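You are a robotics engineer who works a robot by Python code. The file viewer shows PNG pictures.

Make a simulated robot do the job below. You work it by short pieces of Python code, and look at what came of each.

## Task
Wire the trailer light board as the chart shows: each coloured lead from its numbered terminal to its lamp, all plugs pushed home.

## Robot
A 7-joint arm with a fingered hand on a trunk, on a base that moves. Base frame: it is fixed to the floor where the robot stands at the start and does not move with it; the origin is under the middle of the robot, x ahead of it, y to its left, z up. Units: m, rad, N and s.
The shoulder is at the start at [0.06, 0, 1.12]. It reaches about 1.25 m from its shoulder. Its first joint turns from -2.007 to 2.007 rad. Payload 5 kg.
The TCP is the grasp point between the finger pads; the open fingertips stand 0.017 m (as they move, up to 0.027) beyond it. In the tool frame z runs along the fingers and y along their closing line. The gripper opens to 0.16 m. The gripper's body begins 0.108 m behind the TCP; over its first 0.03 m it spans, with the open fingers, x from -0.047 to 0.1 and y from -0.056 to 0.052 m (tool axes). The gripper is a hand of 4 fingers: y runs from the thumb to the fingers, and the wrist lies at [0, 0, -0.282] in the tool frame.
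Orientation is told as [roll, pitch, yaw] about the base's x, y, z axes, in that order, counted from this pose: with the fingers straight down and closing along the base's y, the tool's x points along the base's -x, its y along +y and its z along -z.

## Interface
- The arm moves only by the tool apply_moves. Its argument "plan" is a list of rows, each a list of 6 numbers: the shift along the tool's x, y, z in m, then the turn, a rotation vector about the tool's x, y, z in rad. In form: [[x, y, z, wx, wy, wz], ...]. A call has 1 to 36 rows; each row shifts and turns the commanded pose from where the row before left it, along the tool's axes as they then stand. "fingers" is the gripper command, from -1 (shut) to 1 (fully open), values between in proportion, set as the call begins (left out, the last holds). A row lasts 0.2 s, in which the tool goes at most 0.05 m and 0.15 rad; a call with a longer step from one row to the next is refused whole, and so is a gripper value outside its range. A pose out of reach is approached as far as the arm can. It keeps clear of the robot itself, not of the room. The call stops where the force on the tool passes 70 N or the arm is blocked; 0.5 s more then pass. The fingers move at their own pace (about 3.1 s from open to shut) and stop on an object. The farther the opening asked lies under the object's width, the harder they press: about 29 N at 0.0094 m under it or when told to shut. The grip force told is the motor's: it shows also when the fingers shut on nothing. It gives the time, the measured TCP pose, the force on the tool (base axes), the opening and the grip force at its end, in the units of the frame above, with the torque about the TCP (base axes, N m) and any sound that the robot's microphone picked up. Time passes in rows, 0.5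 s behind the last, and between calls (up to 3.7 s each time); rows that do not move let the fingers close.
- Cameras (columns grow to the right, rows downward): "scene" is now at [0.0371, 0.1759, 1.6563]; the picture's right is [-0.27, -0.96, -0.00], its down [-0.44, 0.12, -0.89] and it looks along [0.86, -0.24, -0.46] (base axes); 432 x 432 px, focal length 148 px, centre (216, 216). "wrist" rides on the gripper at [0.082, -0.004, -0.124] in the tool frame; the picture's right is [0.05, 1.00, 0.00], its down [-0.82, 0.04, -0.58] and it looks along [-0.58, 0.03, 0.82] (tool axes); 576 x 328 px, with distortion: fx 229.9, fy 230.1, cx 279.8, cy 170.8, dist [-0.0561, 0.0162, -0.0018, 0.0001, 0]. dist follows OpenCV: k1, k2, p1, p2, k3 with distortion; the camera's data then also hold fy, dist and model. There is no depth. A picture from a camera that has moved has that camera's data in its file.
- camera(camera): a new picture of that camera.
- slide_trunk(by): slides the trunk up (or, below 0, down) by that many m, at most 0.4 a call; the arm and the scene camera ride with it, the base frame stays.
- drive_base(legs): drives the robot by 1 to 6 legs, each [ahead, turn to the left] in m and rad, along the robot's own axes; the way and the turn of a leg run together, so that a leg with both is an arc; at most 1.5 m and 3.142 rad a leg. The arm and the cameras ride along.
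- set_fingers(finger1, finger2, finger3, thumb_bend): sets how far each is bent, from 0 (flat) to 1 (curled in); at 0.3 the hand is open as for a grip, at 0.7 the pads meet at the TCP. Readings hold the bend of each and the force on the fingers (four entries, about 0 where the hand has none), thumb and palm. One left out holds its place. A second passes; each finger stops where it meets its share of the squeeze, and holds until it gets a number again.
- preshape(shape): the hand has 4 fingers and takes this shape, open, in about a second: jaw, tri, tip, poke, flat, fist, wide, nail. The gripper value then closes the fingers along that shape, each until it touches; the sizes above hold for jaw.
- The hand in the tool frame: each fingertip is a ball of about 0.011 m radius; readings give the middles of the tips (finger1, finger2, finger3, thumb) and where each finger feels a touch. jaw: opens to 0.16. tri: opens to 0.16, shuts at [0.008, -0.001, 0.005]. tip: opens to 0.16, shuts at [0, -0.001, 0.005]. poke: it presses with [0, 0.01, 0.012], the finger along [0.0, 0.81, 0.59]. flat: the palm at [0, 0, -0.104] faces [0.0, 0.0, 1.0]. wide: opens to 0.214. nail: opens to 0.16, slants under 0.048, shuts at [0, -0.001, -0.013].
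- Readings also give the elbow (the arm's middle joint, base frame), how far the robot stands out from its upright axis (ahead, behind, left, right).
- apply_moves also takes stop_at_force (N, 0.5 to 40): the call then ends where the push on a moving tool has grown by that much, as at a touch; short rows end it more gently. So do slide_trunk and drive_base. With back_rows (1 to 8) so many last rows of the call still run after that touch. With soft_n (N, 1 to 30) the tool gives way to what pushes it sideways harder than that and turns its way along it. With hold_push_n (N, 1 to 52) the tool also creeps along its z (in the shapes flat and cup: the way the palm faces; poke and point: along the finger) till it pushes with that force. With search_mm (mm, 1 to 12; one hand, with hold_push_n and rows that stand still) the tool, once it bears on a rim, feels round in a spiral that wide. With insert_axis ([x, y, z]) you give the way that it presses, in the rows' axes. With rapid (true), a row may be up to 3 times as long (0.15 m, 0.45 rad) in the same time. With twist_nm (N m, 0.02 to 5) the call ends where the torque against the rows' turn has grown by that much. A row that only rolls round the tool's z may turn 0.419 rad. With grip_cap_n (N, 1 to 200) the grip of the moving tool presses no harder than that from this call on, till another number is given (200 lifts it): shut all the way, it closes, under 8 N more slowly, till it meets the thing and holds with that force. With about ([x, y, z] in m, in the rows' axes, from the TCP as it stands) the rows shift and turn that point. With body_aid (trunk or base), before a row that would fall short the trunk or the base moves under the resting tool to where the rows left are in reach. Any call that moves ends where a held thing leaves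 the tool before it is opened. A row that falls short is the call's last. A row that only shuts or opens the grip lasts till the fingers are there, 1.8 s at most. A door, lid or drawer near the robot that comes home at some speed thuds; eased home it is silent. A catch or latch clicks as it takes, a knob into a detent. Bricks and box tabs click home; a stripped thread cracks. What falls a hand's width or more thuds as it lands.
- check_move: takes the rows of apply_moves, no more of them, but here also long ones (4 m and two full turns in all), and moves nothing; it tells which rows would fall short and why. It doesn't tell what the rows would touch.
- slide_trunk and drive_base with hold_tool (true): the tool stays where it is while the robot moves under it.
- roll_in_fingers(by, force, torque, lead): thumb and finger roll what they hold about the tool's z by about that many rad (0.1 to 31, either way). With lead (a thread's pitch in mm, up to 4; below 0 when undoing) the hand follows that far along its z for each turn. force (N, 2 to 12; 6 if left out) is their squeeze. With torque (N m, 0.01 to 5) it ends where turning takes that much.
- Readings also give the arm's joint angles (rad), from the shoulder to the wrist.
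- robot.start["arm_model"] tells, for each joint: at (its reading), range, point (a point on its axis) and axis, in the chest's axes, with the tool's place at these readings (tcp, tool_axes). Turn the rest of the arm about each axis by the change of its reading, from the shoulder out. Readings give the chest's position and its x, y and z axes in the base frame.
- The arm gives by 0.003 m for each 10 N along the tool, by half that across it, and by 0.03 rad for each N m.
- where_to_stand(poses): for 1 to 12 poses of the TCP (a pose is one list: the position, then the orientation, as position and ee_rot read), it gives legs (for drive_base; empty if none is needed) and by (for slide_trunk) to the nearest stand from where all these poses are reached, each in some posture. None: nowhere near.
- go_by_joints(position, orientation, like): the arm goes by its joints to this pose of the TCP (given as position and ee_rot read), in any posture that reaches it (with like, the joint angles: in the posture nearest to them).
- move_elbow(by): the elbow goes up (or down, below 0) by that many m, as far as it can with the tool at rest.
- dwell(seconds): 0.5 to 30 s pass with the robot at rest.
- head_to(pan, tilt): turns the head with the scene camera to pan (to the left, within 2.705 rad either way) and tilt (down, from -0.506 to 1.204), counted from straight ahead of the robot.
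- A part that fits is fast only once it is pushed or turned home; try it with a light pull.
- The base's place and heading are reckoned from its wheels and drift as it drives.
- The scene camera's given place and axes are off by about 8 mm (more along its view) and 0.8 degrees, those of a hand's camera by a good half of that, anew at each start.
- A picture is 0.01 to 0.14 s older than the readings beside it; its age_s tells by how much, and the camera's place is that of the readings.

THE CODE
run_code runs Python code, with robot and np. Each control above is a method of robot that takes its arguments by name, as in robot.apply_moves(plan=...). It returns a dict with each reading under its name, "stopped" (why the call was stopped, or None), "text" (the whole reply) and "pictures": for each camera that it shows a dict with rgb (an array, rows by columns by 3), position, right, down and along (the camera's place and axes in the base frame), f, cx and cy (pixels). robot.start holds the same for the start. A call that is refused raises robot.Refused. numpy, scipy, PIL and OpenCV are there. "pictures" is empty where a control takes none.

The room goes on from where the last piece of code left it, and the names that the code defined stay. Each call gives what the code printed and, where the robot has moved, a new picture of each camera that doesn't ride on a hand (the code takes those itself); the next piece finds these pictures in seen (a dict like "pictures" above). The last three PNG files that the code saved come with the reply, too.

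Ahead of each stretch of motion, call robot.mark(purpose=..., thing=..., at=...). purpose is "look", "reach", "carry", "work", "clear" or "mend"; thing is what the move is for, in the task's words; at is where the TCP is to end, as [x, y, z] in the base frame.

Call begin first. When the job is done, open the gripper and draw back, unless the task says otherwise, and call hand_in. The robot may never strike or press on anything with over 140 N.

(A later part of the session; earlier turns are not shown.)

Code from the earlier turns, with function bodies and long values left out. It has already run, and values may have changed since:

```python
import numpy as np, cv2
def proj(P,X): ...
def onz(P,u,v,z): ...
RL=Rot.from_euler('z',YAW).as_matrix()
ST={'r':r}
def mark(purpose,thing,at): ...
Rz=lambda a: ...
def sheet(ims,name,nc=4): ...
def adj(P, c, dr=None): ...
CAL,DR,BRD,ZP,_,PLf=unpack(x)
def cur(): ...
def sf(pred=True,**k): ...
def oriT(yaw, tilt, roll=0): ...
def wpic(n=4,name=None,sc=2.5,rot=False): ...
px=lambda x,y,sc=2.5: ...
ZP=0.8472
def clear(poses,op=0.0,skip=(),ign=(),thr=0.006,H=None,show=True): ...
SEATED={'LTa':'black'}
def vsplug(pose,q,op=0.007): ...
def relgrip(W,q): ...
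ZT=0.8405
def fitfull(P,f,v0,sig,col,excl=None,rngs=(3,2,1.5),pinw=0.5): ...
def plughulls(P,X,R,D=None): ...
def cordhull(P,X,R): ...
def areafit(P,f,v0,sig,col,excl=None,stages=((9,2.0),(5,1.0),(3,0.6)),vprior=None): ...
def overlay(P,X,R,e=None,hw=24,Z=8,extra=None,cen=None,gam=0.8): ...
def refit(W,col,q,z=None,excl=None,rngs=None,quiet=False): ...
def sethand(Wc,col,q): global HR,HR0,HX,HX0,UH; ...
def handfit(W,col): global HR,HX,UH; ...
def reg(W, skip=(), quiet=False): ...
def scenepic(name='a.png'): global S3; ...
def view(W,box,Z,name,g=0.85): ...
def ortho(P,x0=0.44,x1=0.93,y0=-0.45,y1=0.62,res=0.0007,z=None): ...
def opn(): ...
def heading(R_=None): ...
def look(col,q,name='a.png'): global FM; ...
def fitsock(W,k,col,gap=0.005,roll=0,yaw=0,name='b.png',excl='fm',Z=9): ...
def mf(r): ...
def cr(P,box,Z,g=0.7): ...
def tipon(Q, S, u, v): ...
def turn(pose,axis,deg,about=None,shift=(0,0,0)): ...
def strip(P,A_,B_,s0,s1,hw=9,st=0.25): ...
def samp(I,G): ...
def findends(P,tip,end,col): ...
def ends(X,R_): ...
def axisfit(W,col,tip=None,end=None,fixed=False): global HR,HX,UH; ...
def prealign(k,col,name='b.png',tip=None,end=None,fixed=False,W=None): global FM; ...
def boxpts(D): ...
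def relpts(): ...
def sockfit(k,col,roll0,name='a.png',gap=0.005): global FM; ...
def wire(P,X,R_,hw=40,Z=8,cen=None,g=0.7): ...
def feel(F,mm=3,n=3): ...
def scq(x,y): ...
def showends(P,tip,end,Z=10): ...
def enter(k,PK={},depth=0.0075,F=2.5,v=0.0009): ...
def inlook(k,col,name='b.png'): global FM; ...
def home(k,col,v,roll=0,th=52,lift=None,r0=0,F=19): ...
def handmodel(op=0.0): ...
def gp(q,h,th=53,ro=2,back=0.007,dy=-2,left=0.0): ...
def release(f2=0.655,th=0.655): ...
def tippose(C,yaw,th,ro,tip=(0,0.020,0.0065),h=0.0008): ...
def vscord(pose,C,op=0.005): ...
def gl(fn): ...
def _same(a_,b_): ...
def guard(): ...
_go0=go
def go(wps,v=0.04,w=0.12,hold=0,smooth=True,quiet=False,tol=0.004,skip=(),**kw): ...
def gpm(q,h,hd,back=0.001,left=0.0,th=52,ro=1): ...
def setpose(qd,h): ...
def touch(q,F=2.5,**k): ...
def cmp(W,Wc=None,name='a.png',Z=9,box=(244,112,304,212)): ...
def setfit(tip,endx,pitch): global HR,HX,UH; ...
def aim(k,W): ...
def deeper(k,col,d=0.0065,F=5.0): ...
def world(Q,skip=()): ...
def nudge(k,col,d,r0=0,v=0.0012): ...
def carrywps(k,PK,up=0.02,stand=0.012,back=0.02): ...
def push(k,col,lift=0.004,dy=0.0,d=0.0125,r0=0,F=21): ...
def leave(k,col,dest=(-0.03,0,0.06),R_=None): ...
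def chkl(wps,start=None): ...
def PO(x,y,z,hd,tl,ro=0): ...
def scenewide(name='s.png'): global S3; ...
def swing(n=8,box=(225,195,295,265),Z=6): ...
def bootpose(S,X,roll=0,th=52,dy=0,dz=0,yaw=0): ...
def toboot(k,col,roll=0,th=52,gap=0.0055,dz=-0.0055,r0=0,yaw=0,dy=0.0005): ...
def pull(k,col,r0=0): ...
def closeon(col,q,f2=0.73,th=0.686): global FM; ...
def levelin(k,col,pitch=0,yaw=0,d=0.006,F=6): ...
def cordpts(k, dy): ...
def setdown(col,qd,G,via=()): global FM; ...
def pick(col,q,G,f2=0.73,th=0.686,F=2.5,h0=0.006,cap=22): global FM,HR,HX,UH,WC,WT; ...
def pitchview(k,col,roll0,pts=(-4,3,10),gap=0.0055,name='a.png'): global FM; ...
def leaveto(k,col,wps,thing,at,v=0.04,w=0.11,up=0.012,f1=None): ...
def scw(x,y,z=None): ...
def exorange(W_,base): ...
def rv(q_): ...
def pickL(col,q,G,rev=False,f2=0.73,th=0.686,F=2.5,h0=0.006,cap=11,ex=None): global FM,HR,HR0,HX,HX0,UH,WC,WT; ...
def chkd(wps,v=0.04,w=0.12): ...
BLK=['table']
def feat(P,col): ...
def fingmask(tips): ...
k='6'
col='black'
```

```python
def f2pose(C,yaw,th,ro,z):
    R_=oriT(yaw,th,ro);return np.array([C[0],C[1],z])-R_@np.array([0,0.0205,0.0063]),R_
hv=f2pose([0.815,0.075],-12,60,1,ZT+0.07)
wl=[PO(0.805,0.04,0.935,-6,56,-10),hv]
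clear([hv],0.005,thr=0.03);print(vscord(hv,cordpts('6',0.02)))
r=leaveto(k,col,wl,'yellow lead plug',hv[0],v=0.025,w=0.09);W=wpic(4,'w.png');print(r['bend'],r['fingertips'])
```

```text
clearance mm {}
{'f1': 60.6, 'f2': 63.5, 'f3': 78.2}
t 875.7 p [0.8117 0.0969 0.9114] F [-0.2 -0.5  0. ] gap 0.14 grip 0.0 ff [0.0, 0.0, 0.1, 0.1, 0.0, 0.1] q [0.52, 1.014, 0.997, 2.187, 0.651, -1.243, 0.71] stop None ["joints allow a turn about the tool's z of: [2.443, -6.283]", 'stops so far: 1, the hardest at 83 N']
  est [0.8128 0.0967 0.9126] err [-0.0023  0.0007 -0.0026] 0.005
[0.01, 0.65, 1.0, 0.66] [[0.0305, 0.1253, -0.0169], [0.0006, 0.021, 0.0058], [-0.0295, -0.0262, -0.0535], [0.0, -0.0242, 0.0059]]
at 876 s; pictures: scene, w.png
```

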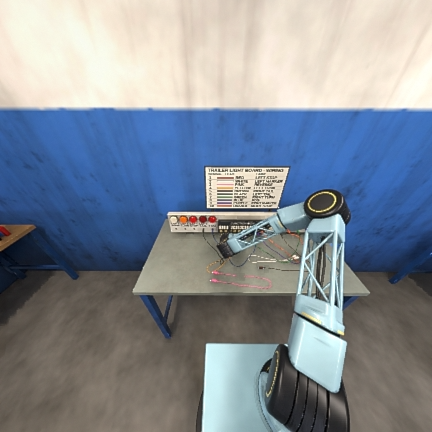

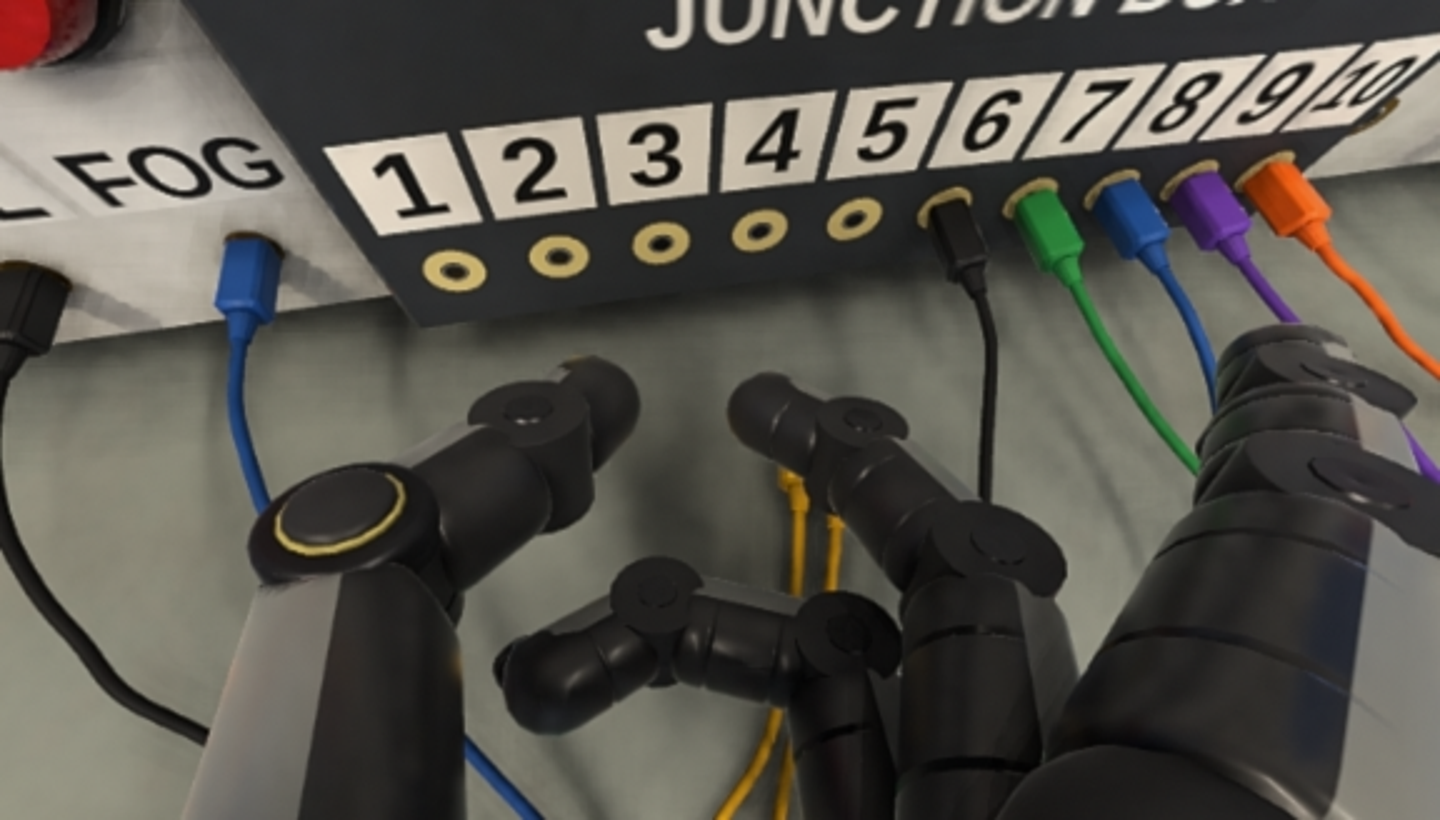

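```python
Pq=adj(WT,CAL);Pn=reg(W)[0]
print(onz(Pn,*px(800,511),ZP),onz(Pn,*px(793,487),ZP),onz(Pn,*px(836,530),ZP))
qL=np.array([0.826,0.063,np.radians(-10)]);qR=np.array([0.817,0.049,np.radians(-17)])
def two(P,qs,hw=40,Z=10):
    c=proj(P,np.r_[np.mean([q_[:2] for q_ in qs],0),ZP])[0];return [wire(P,np.r_[q_[:2],ZP],Rz(q_[2]),hw=hw,Z=Z,cen=c) for q_ in qs]
sheet(two(Pq,[qL,qR]),'a.png')
```

```text
reg ['1', '2', '3', '4', '5'] res 0.05 shift mm [-0.1 -0.2 -0.4]
[0.8018 0.0583 0.8472] [0.8109 0.0585 0.8472] [0.7927 0.0475 0.8472]
at 876 s; pictures: a.png
```

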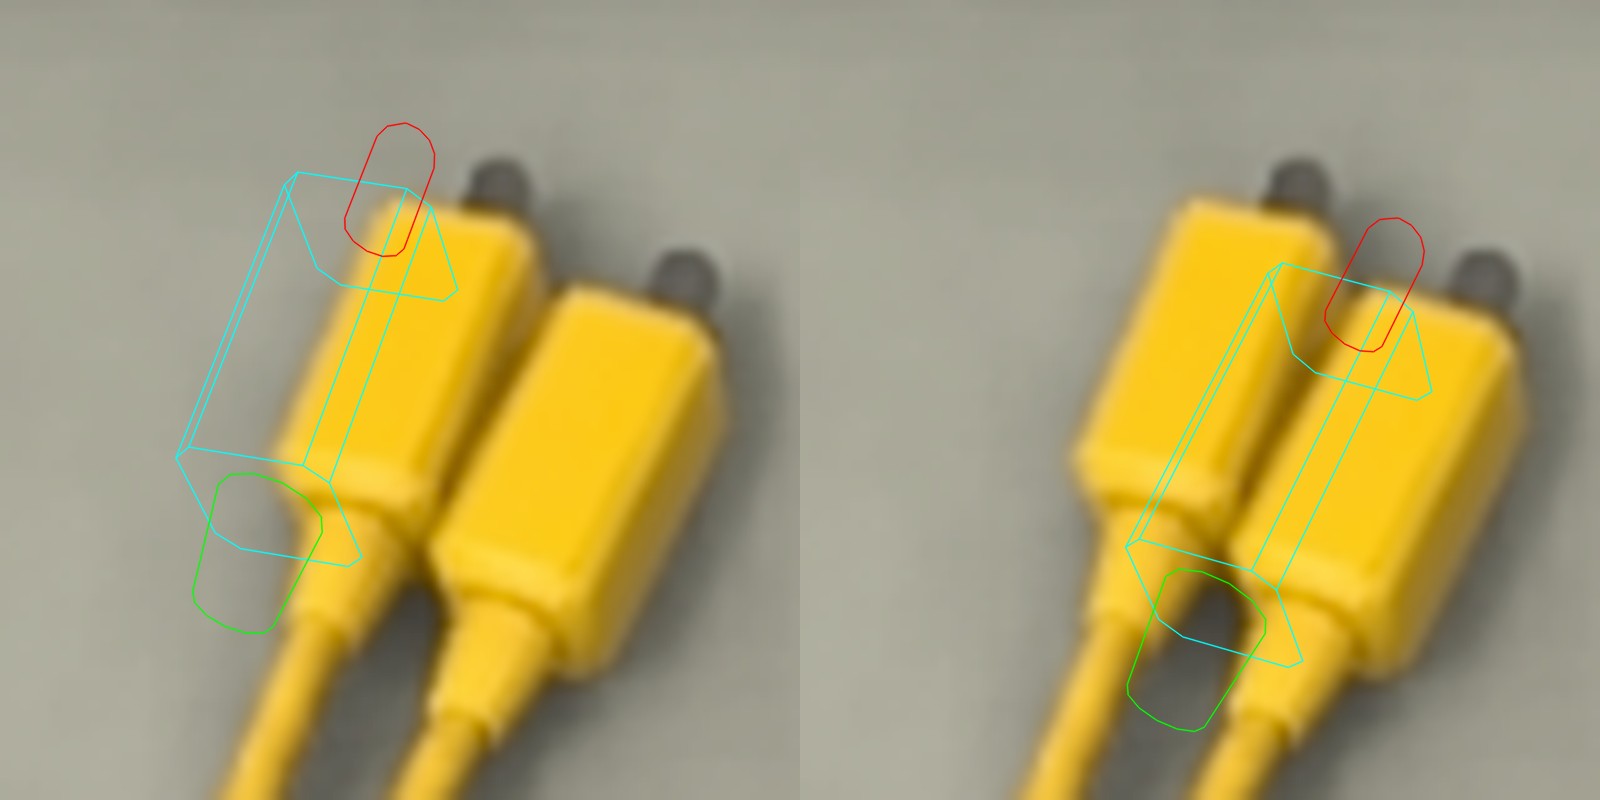

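```python
qL=np.array([0.825,0.0552,np.radians(-10)]);ax_=np.array([np.cos(qL[2]),np.sin(qL[2])]);lf_=np.array([-ax_[1],ax_[0]])
ST['est']=reg(W,quiet=True)[1]
C_=qL[:2]+0.0068*ax_-0.0015*lf_
P1=f2pose(C_,-12,56,0,ZT+0.0236+0.005);P2=f2pose(C_,-12,56,0,ZT+0.0236-0.004)
clear([P2],0.007,thr=0.02);print(vscord(P2,cordpts('6',0.02)),vscord(P2,cordpts('7',-0.05)))
mark('work','left yellow plug (slide it clear of its twin)',P1[0])
r=go([(P1[0]+[0,0.003,0.014],P1[1]),P1],v=0.012,quiet=True);W=wpic(4,'w.png');Q_,pose,o=reg(W);ST['est']=pose
tip2=pose[0]+pose[1]@np.array(r['fingertips'][1]);print(((tip2-np.r_[C_,ZT])*1000).round(1));sheet(two(Q_,[qL,np.array([0.8158,0.0418,np.radians(-17)])],hw=50,Z=8),'a.png')
```

```text
clearance mm {'f1/plugs': (16.0, 0), 'f2/table': (8.1, 0), 'f3/table': (8.5, 0), 'th/table': (6.1, 0)}
{'f1': 31.9, 'f2': 20.8, 'f3': 31.8} {'f1': 5.6, 'f2': 73.5, 'f3': 102.5}
reg ['1', '2', '3', '4', '5'] res 0.05 shift mm [0.8 0.2 0.8]
[ 0.9 -0.4 29.8]
at 878 s; pictures: scene, w.png, a.png
```

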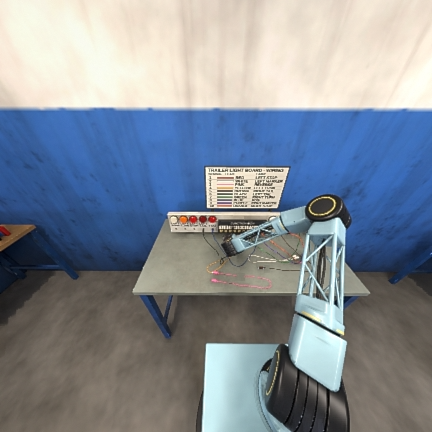

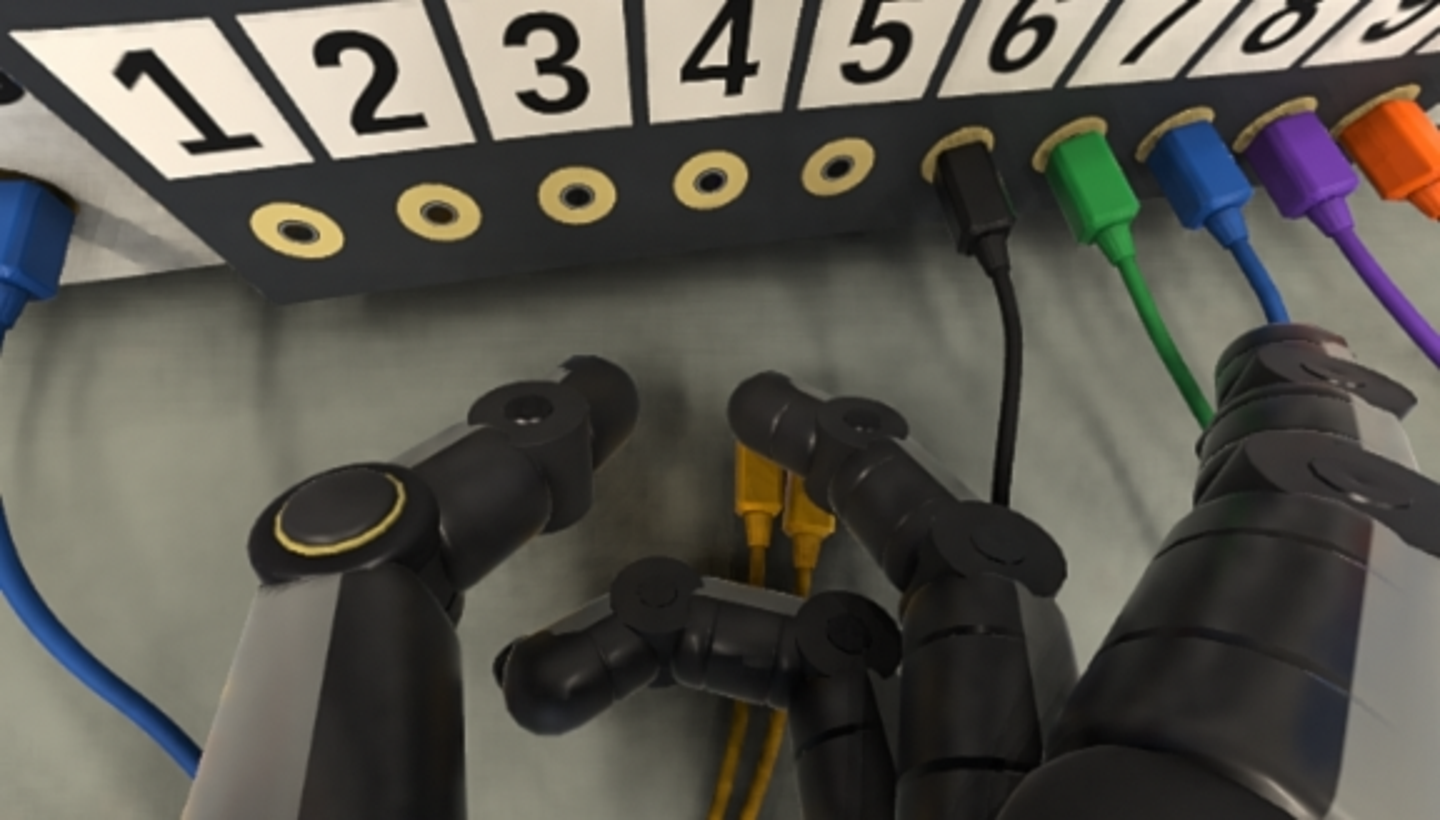

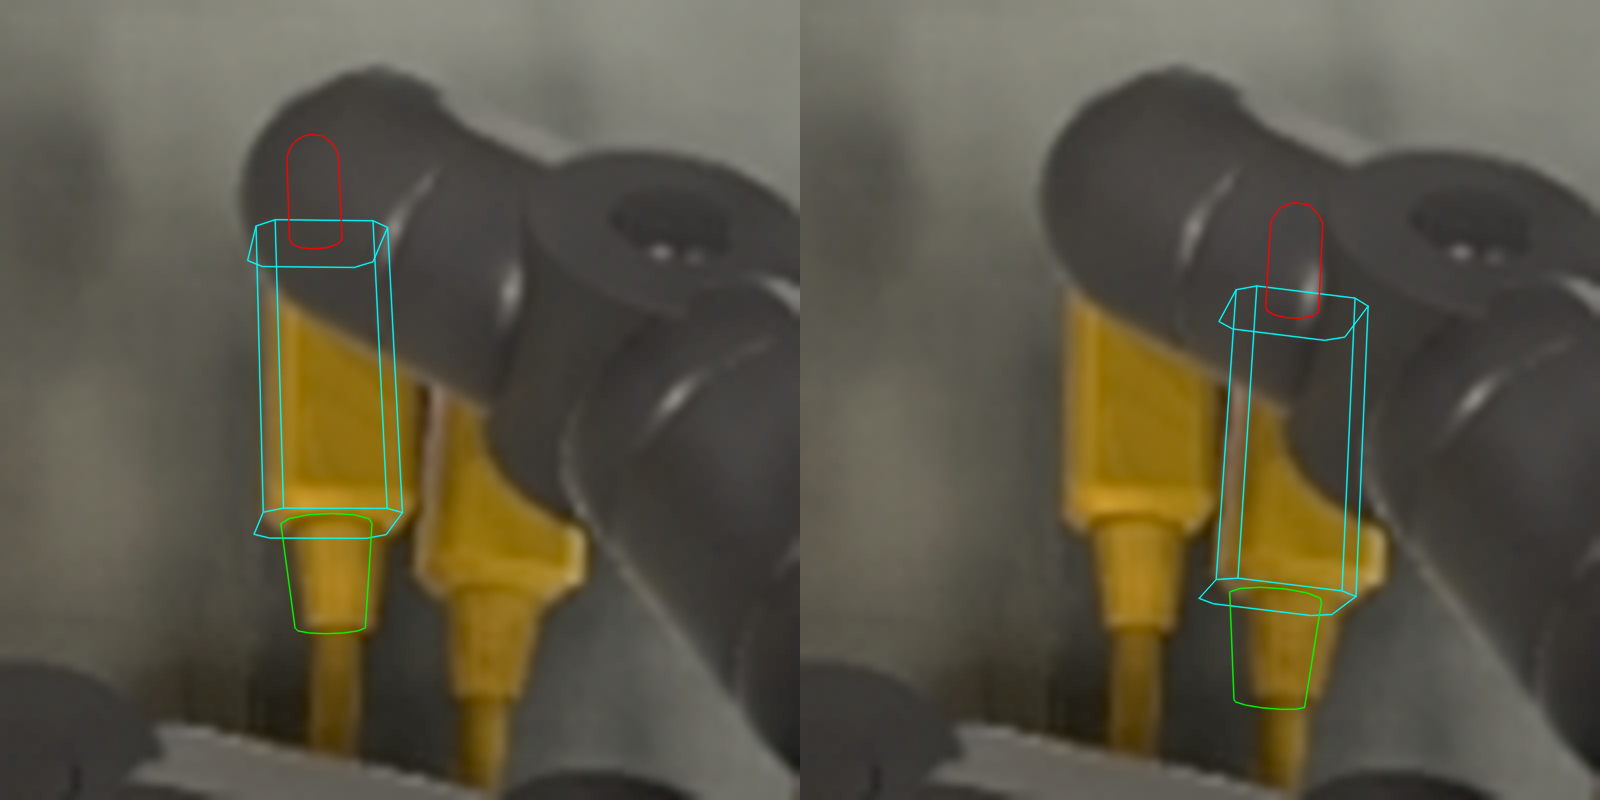

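```python
P2=(P2[0]+[0.0004,-0.001,0],P2[1])
r=go([(P2[0]+[0,0,0.007],P2[1]),P2],v=0.0012,smooth=False,stop_at_force=1.6,quiet=True)
p_,R_=cur();print(bool(r['stopped']),((p_+R_@np.array(r['fingertips'][1]))[2]-ZT)*1000,r['finger forces'],(np.array(r['force'])@RL).round(1),[l for l in r['text'].split('\n') if l.startswith('touch')])
if r['stopped']:
    Wa=wpic(2);d_=np.r_[-0.030*ax_+0.027*lf_,0]
    r=_go0([(p_+d_,R_)],v=0.004,smooth=False,hold_push_n=2.2,insert_axis=[float(x_) for x_ in R_.T@np.array([0,0,-1.])])
W=wpic(4,'w.png');sheet([cr(Wa,(254,122,354,242),6,0.7),cr(W,(254,122,354,242),6,0.7)],'a.png')
```

```text
True 22.77586003467169 [0.0, 0.1, 0.0, 0.1, 0.1, 0.0] [-0.1 -0.2  0.2] []
t 882.2 p [0.8047 0.1045 0.8669] F [ 0.3 -0.3  1.7] gap 0.14 grip 0.4 ff [0.1, 1.0, 0.0, 0.1, 0.1, 0.0] q [0.487, 1.072, 0.962, 2.164, 0.667, -1.239, 0.698] stop None ['touch: [-, [-0.0059, 0.0202, 0.0158], -, -]', "joints allow a turn about the tool's z of: [2.443, -6.283]", 'stops so far: 1, the hardest at 83 N']
  est [0.8052 0.1045 0.8663] err [-0.0005 -0.0004 -0.0005] 0.0006
at 883 s; pictures: scene, w.png, a.png
```

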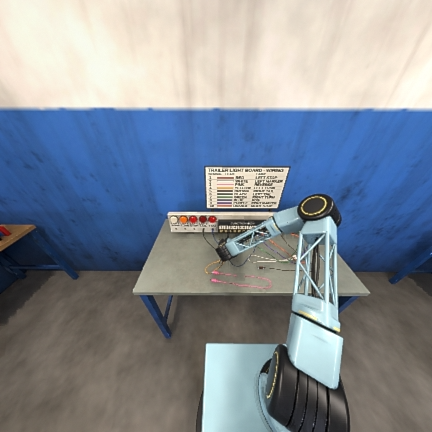

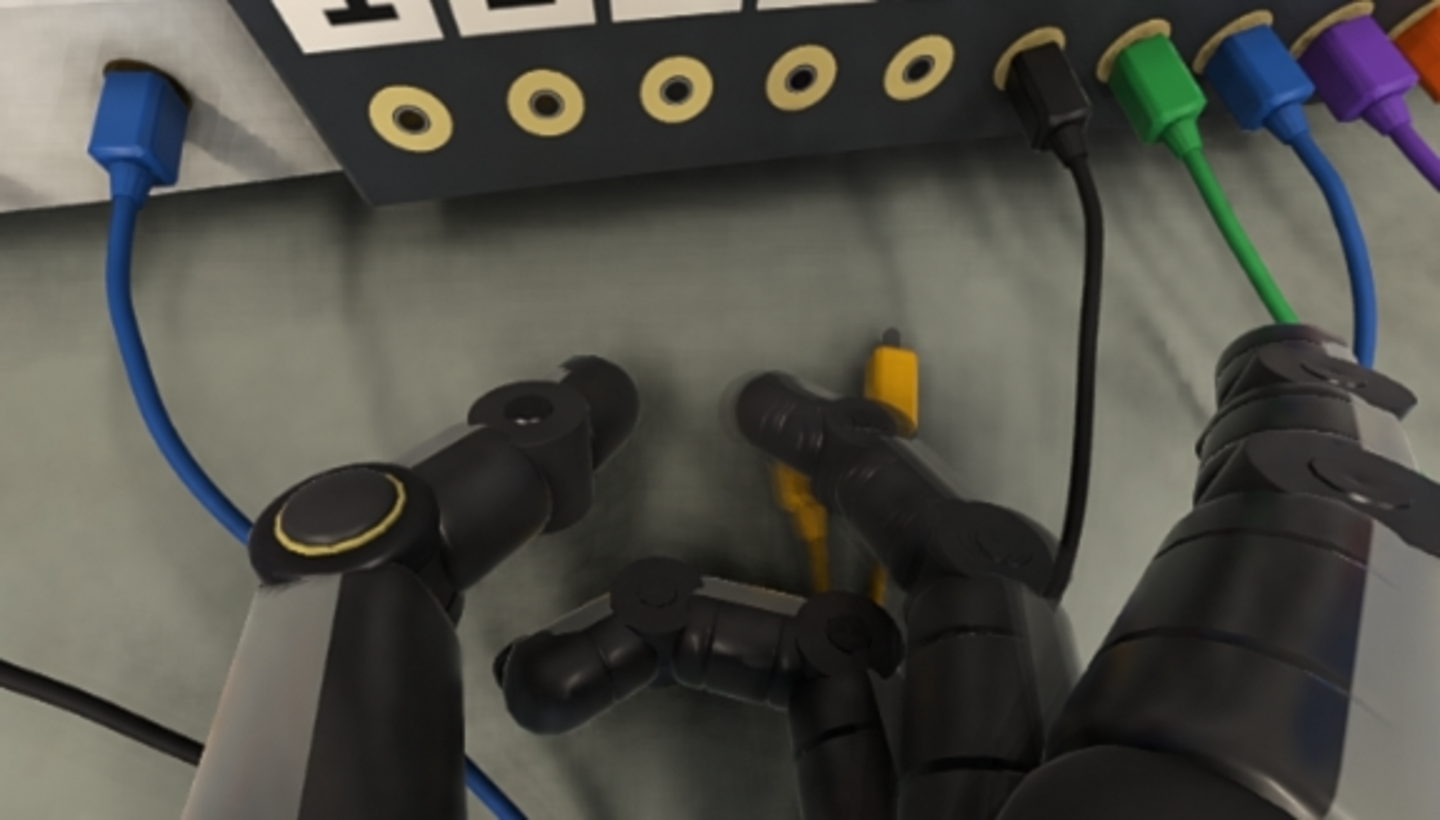

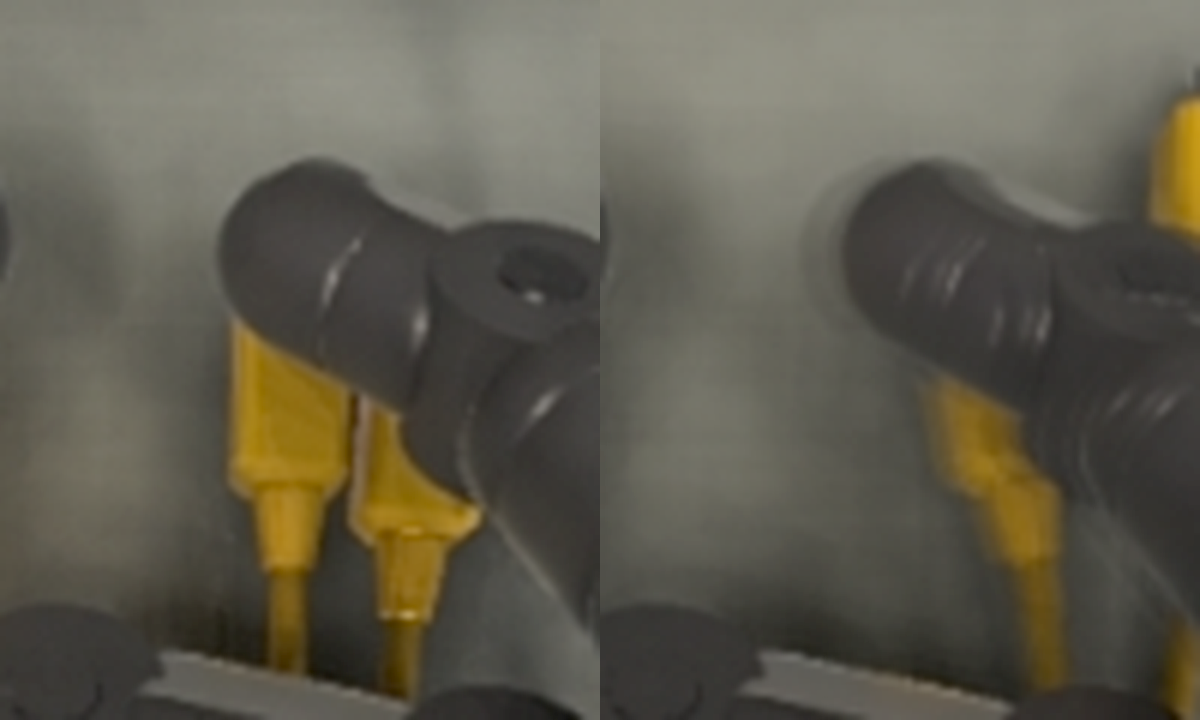

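```python
W=wpic(4,'w.png');view(W,(254,112,394,262),7,'a.png',0.7)
```

```text
at 883 s; pictures: w.png, a.png
```

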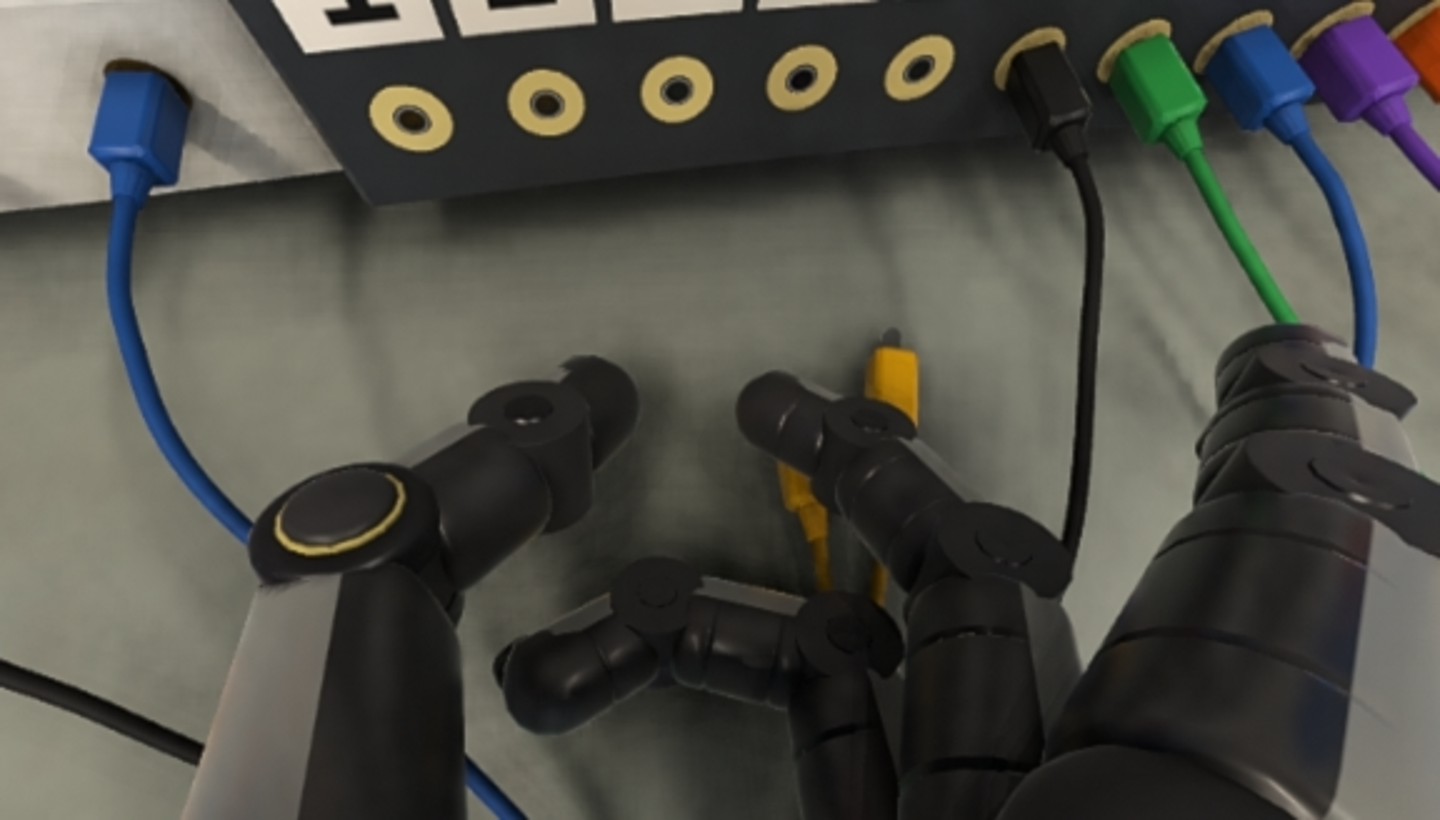

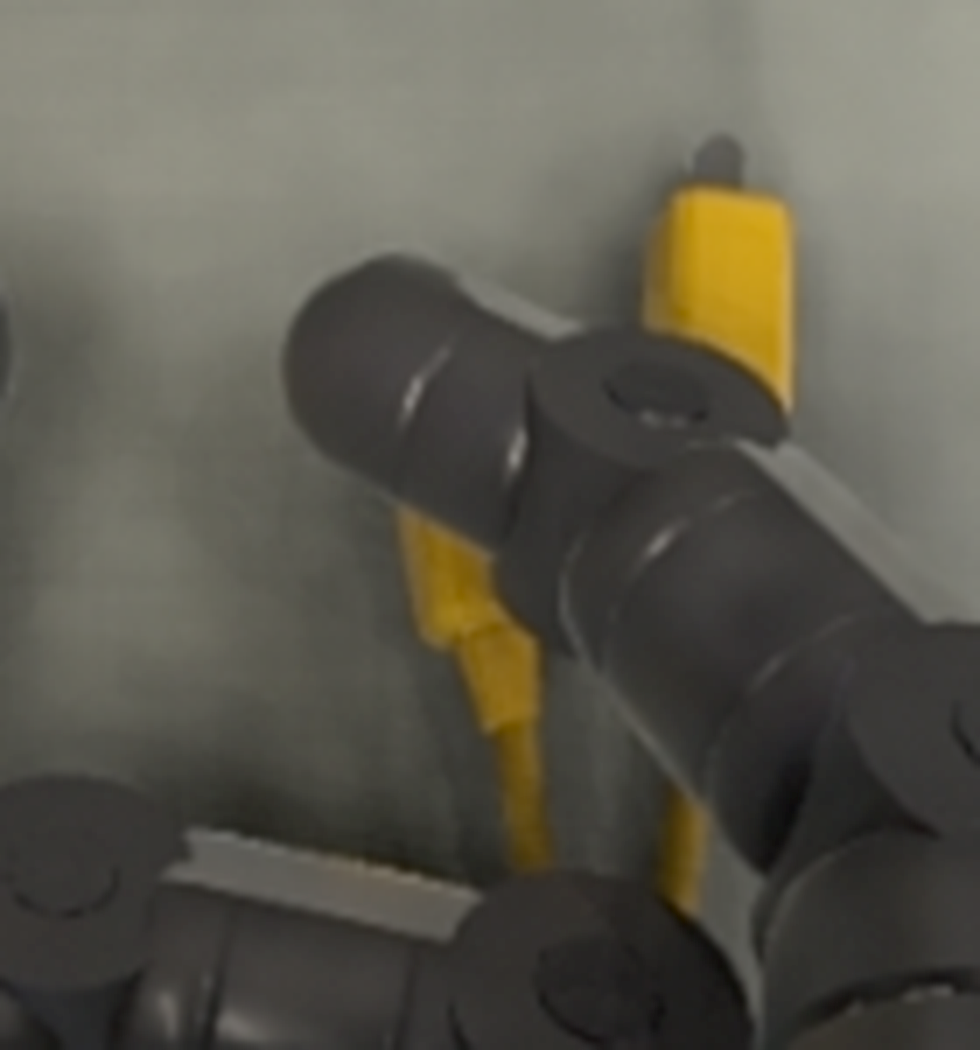

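```python
Q_,pose,o=reg(W);z7=lambda x,y,z=ZP:onz(Q_,254+x/7-.5,112+y/7-.5,z)
e_=z7(510,722);b_=z7(485,625);print('L boot end',e_,'rear',b_,np.degrees(np.arctan2(*(b_-e_)[1::-1])));print('L cord',z7(533,860,ZT+0.004),'R cord',z7(685,830,ZT+0.004),'R tip',z7(719,137))
print('f2',pose[0]+pose[1]@np.array([0,0.024,0.006]))
hL=np.arctan2(*(b_-e_)[1::-1]);qL=np.r_[e_[:2]+0.0236*np.array([np.cos(hL),np.sin(hL)]),hL];print(qL);sheet(two(Q_,[qL,np.array([0.8165,0.0405,np.radians(-15)])],hw=60,Z=7),'a.png')
```

```text
reg ['1', '2', '3', '4', '5'] res 0.08 shift mm [-0.1 -1.1  1. ]
L boot end [0.774  0.0735 0.8472] rear [0.7838 0.0736 0.8472] 0.13262711406662578
L cord [0.7609 0.074  0.8445] R cord [0.7609 0.0584 0.8445] R tip [0.8337 0.0329 0.8472]
f2 [0.8054 0.0793 0.8636]
[0.7976 0.0736 0.0023]
at 883 s; pictures: a.png
```

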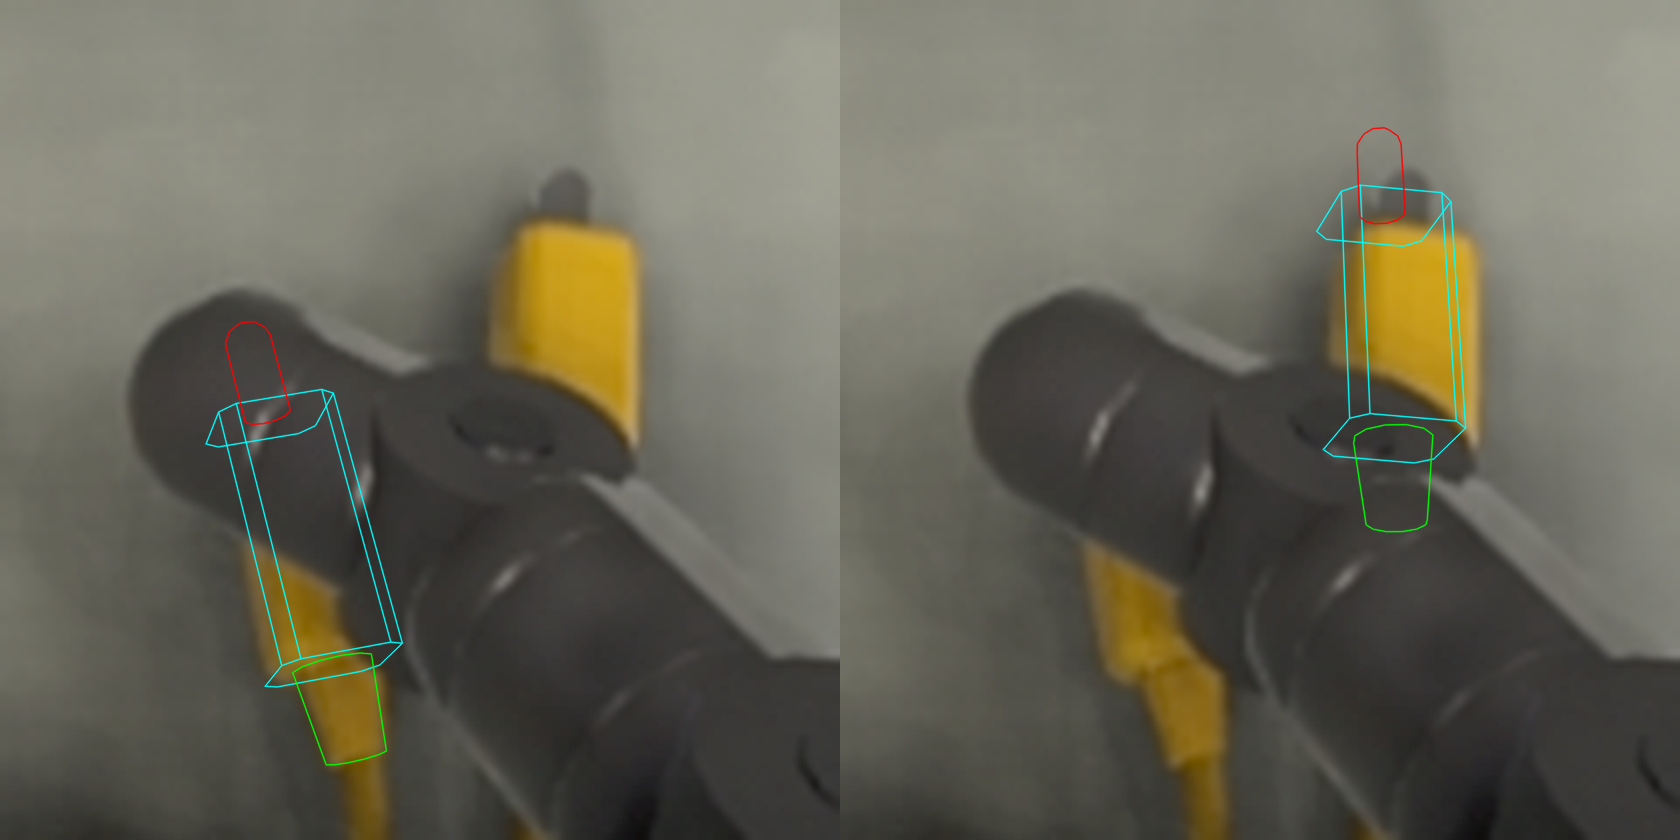

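```python
q=qL.copy();G=dict(th=53.5,ro=2,dy=-6,back=0.002,left=0.0035);ST['est']=pose
mark('reach','yellow lead plug',gp(q,0,**G)[0]);p_,R_=cur()
r=go([(p_+[0,0,0.005],R_),gp(q,0.016,**G)],v=0.008,w=0.05,quiet=True);print(r['fingertips'],r['bend'])
W,q=look('yellow',q)
```

```text
[[0.0305, 0.1253, -0.0169], [0.0004, 0.0195, 0.0061], [-0.0295, -0.0262, -0.0535], [0.0, -0.0242, 0.0059]] [0.01, 0.65, 1.0, 0.66]
yellow [0.8059 0.0625] -13.5 rms 0.08 dil 0.07
pinch: ahead, left, above table mm [-13.2  11.2  29.4] hand yaw 7.4
at 884 s; pictures: scene, a.png
```

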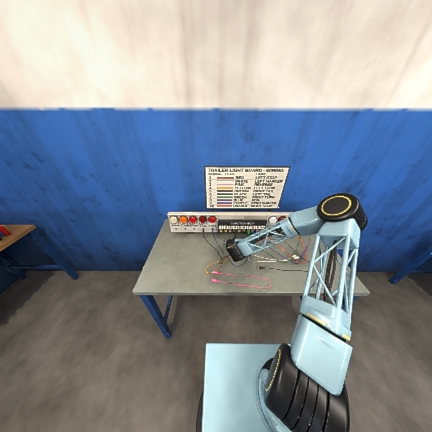

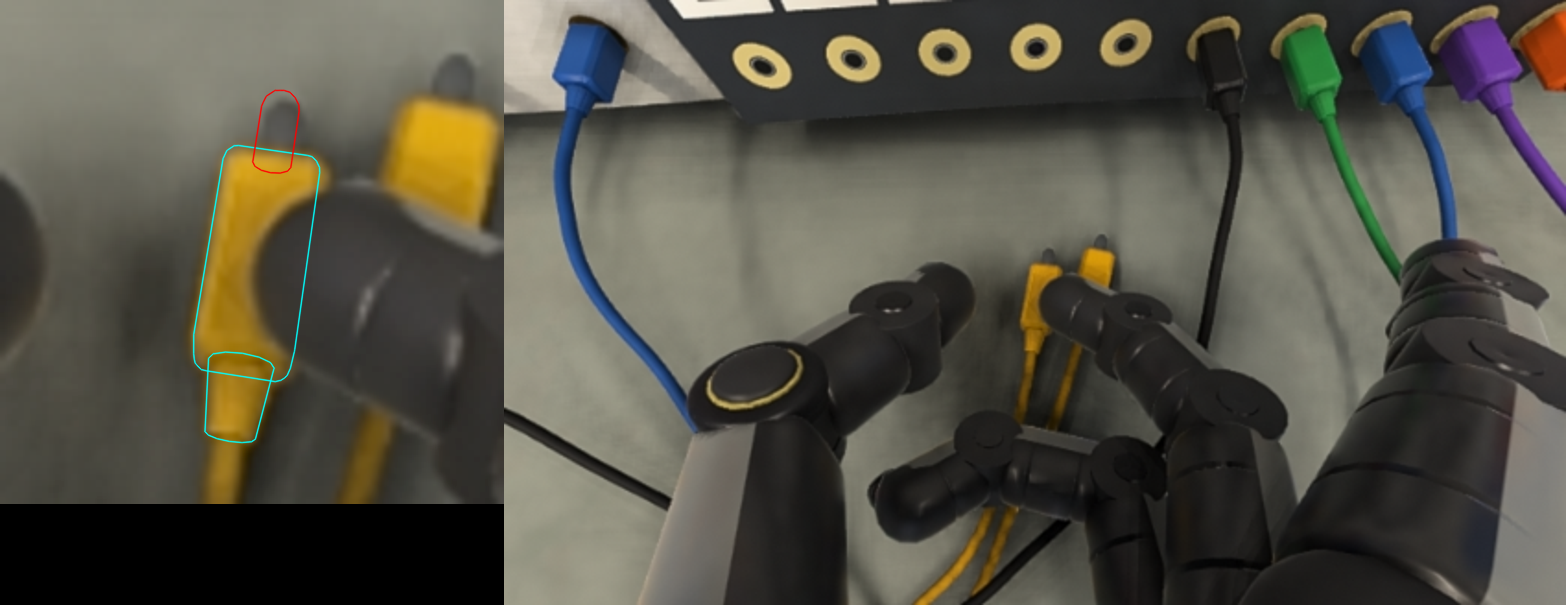

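```python
ax_=np.array([np.cos(q[2]),np.sin(q[2])]);lf_=np.array([-ax_[1],ax_[0]])
def f2pose(C,yaw,th,ro,z,tip=None):
    R_=oriT(yaw,th,ro);return np.array([C[0],C[1],z])-R_@np.array(ST['r']['fingertips'][1] if tip is None else tip),R_
C_=q[:2]-0.007*ax_-0.0135*lf_;mark('work','left yellow plug (slide it clear of its twin)',np.r_[C_+0.04*lf_,0.865])
Pa=f2pose(C_,-14,53.5,2,ZT+0.026);Pb=f2pose(C_,-14,53.5,2,ZT+0.020)
go([Pa],v=0.004,w=0.05,quiet=True,smooth=False)
r=go([Pb],v=0.0012,smooth=False,stop_at_force=1.8,quiet=True);p_,R_=cur();print(bool(r['stopped']),((p_+R_@np.array(r['fingertips'][1]))[2]-ZT)*1000,r['finger forces']);Wa=wpic(2)
r=go([(p_+np.r_[0.021*lf_,0.0003],R_)],v=0.004,smooth=False,quiet=True);print(r['finger forces'],r['fingertips'][1]);Wb=wpic(2)
r=go([(p_+np.r_[0.0145*lf_,0.0008],R_)],v=0.004,smooth=False,quiet=True)
qg=np.r_[q[:2]+0.02*lf_,q[2]];W,q2=look('yellow',qg);sheet([cr(P,(234,112,354,232),4,0.7) for P in(Wa,Wb,W)],'b.png')
```

```text
True 23.305247107331283 [0.0, 1.2, 0.0, 0.0, 0.0, 0.0]
[0.1, 0.1, 0.0, 0.0, 0.0, 0.0] [0.0001, 0.021, 0.0061]
yellow [0.8178 0.0768] -12.3 rms 0.14 dil 0.28
pinch: ahead, left, above table mm [-16.3   8.5  25.6] hand yaw -1.5
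at 889 s; pictures: scene, a.png, b.png
```

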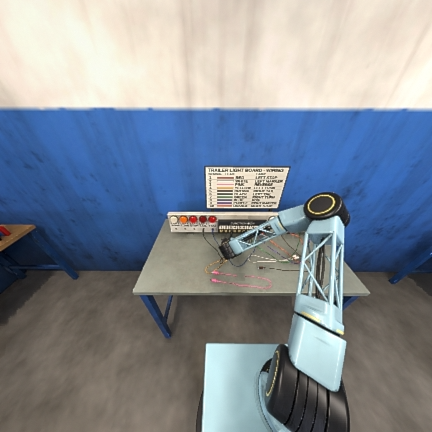

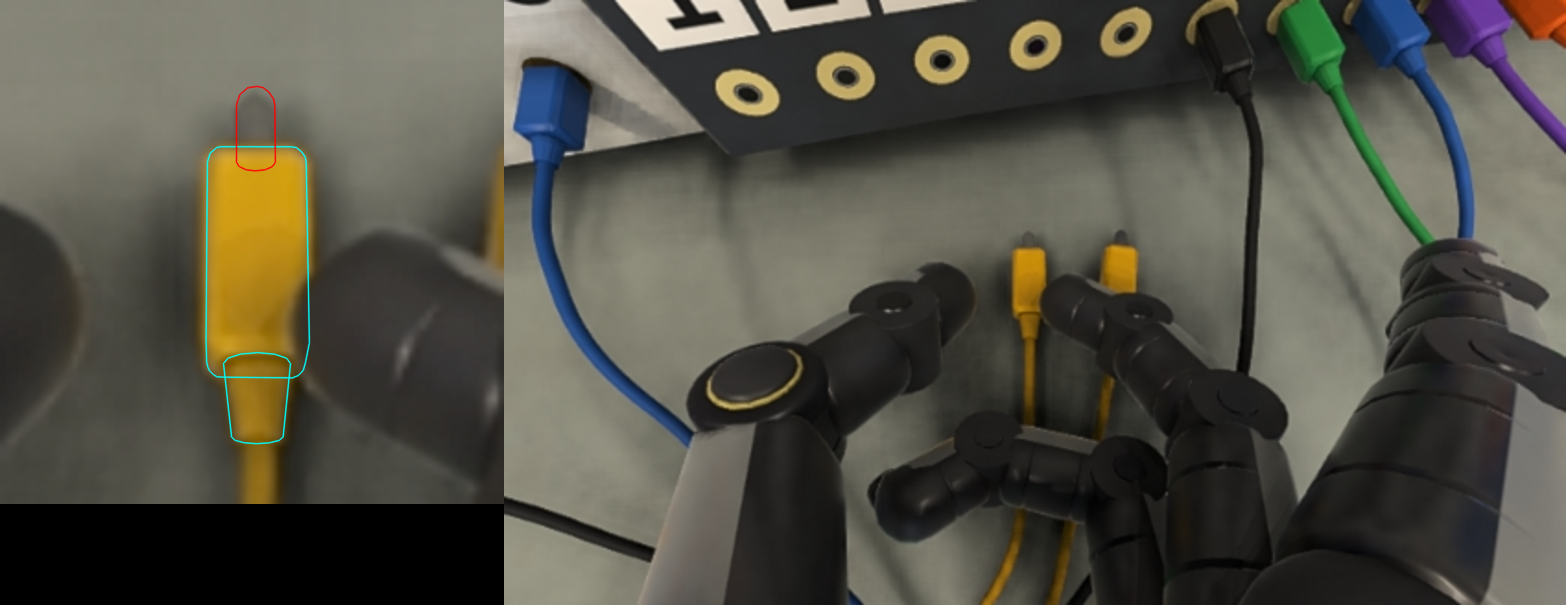

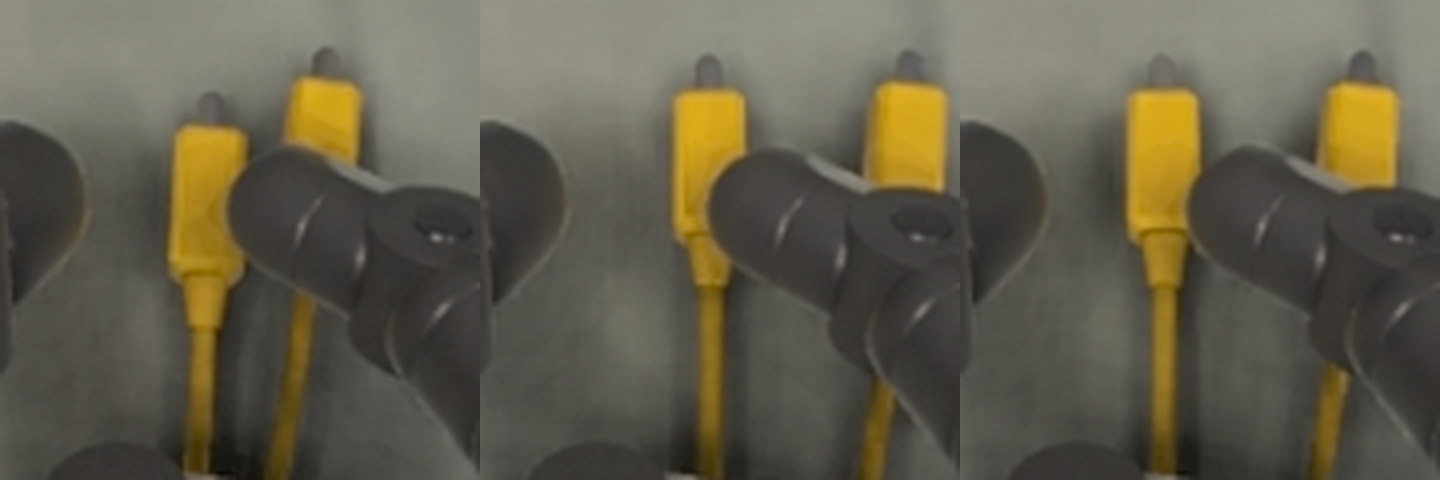

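```python
q=q2;G=dict(th=53.5,ro=1.5,dy=-5,back=0.004,left=0.003);mark('reach','yellow lead plug',gp(q,0,**G)[0])
go([gp(q,0.011,**G)],v=0.004,quiet=True,smooth=False)
q,r=pickL('yellow',q,G,h0=0.007,cap=12)
```

```text
yellow [0.8182 0.0765] -11.4 rms 0.12 dil 0.33
pinch: ahead, left, above table mm [-4.1  3.3 19.5] hand yaw -5.8
touch 17.9 [0.0, 1.4, 0.0, 0.0, 0.1, 0.1] [-0.5  1.   1.3]
touch2 15.1 [0.1, 0.0, 0.0, 0.0, 0.0, 0.1] [0.3 0.3 0.6]
too high, not closed
at 894 s; pictures: scene, a.png
```

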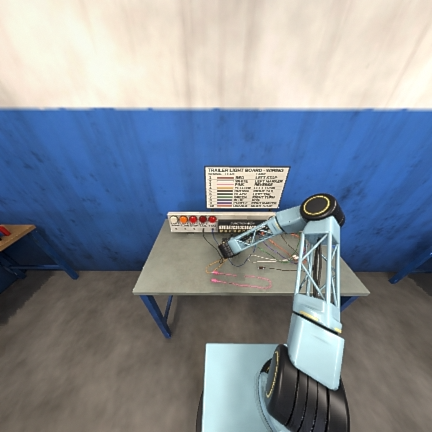

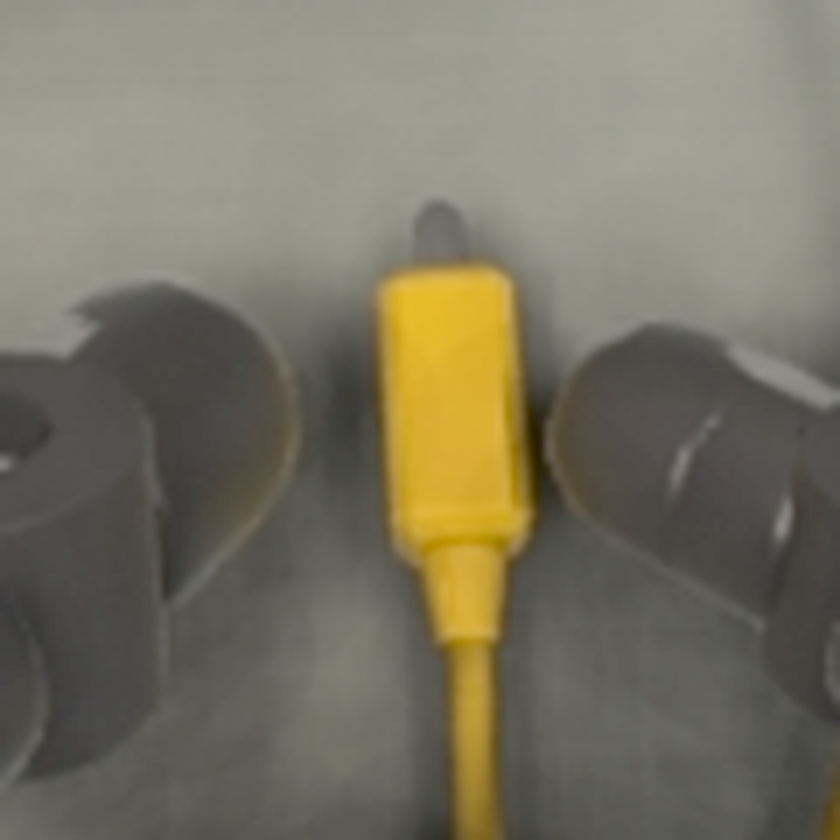

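```python
W=wpic(3,'w.png')
```

```text
at 894 s; pictures: w.png
```

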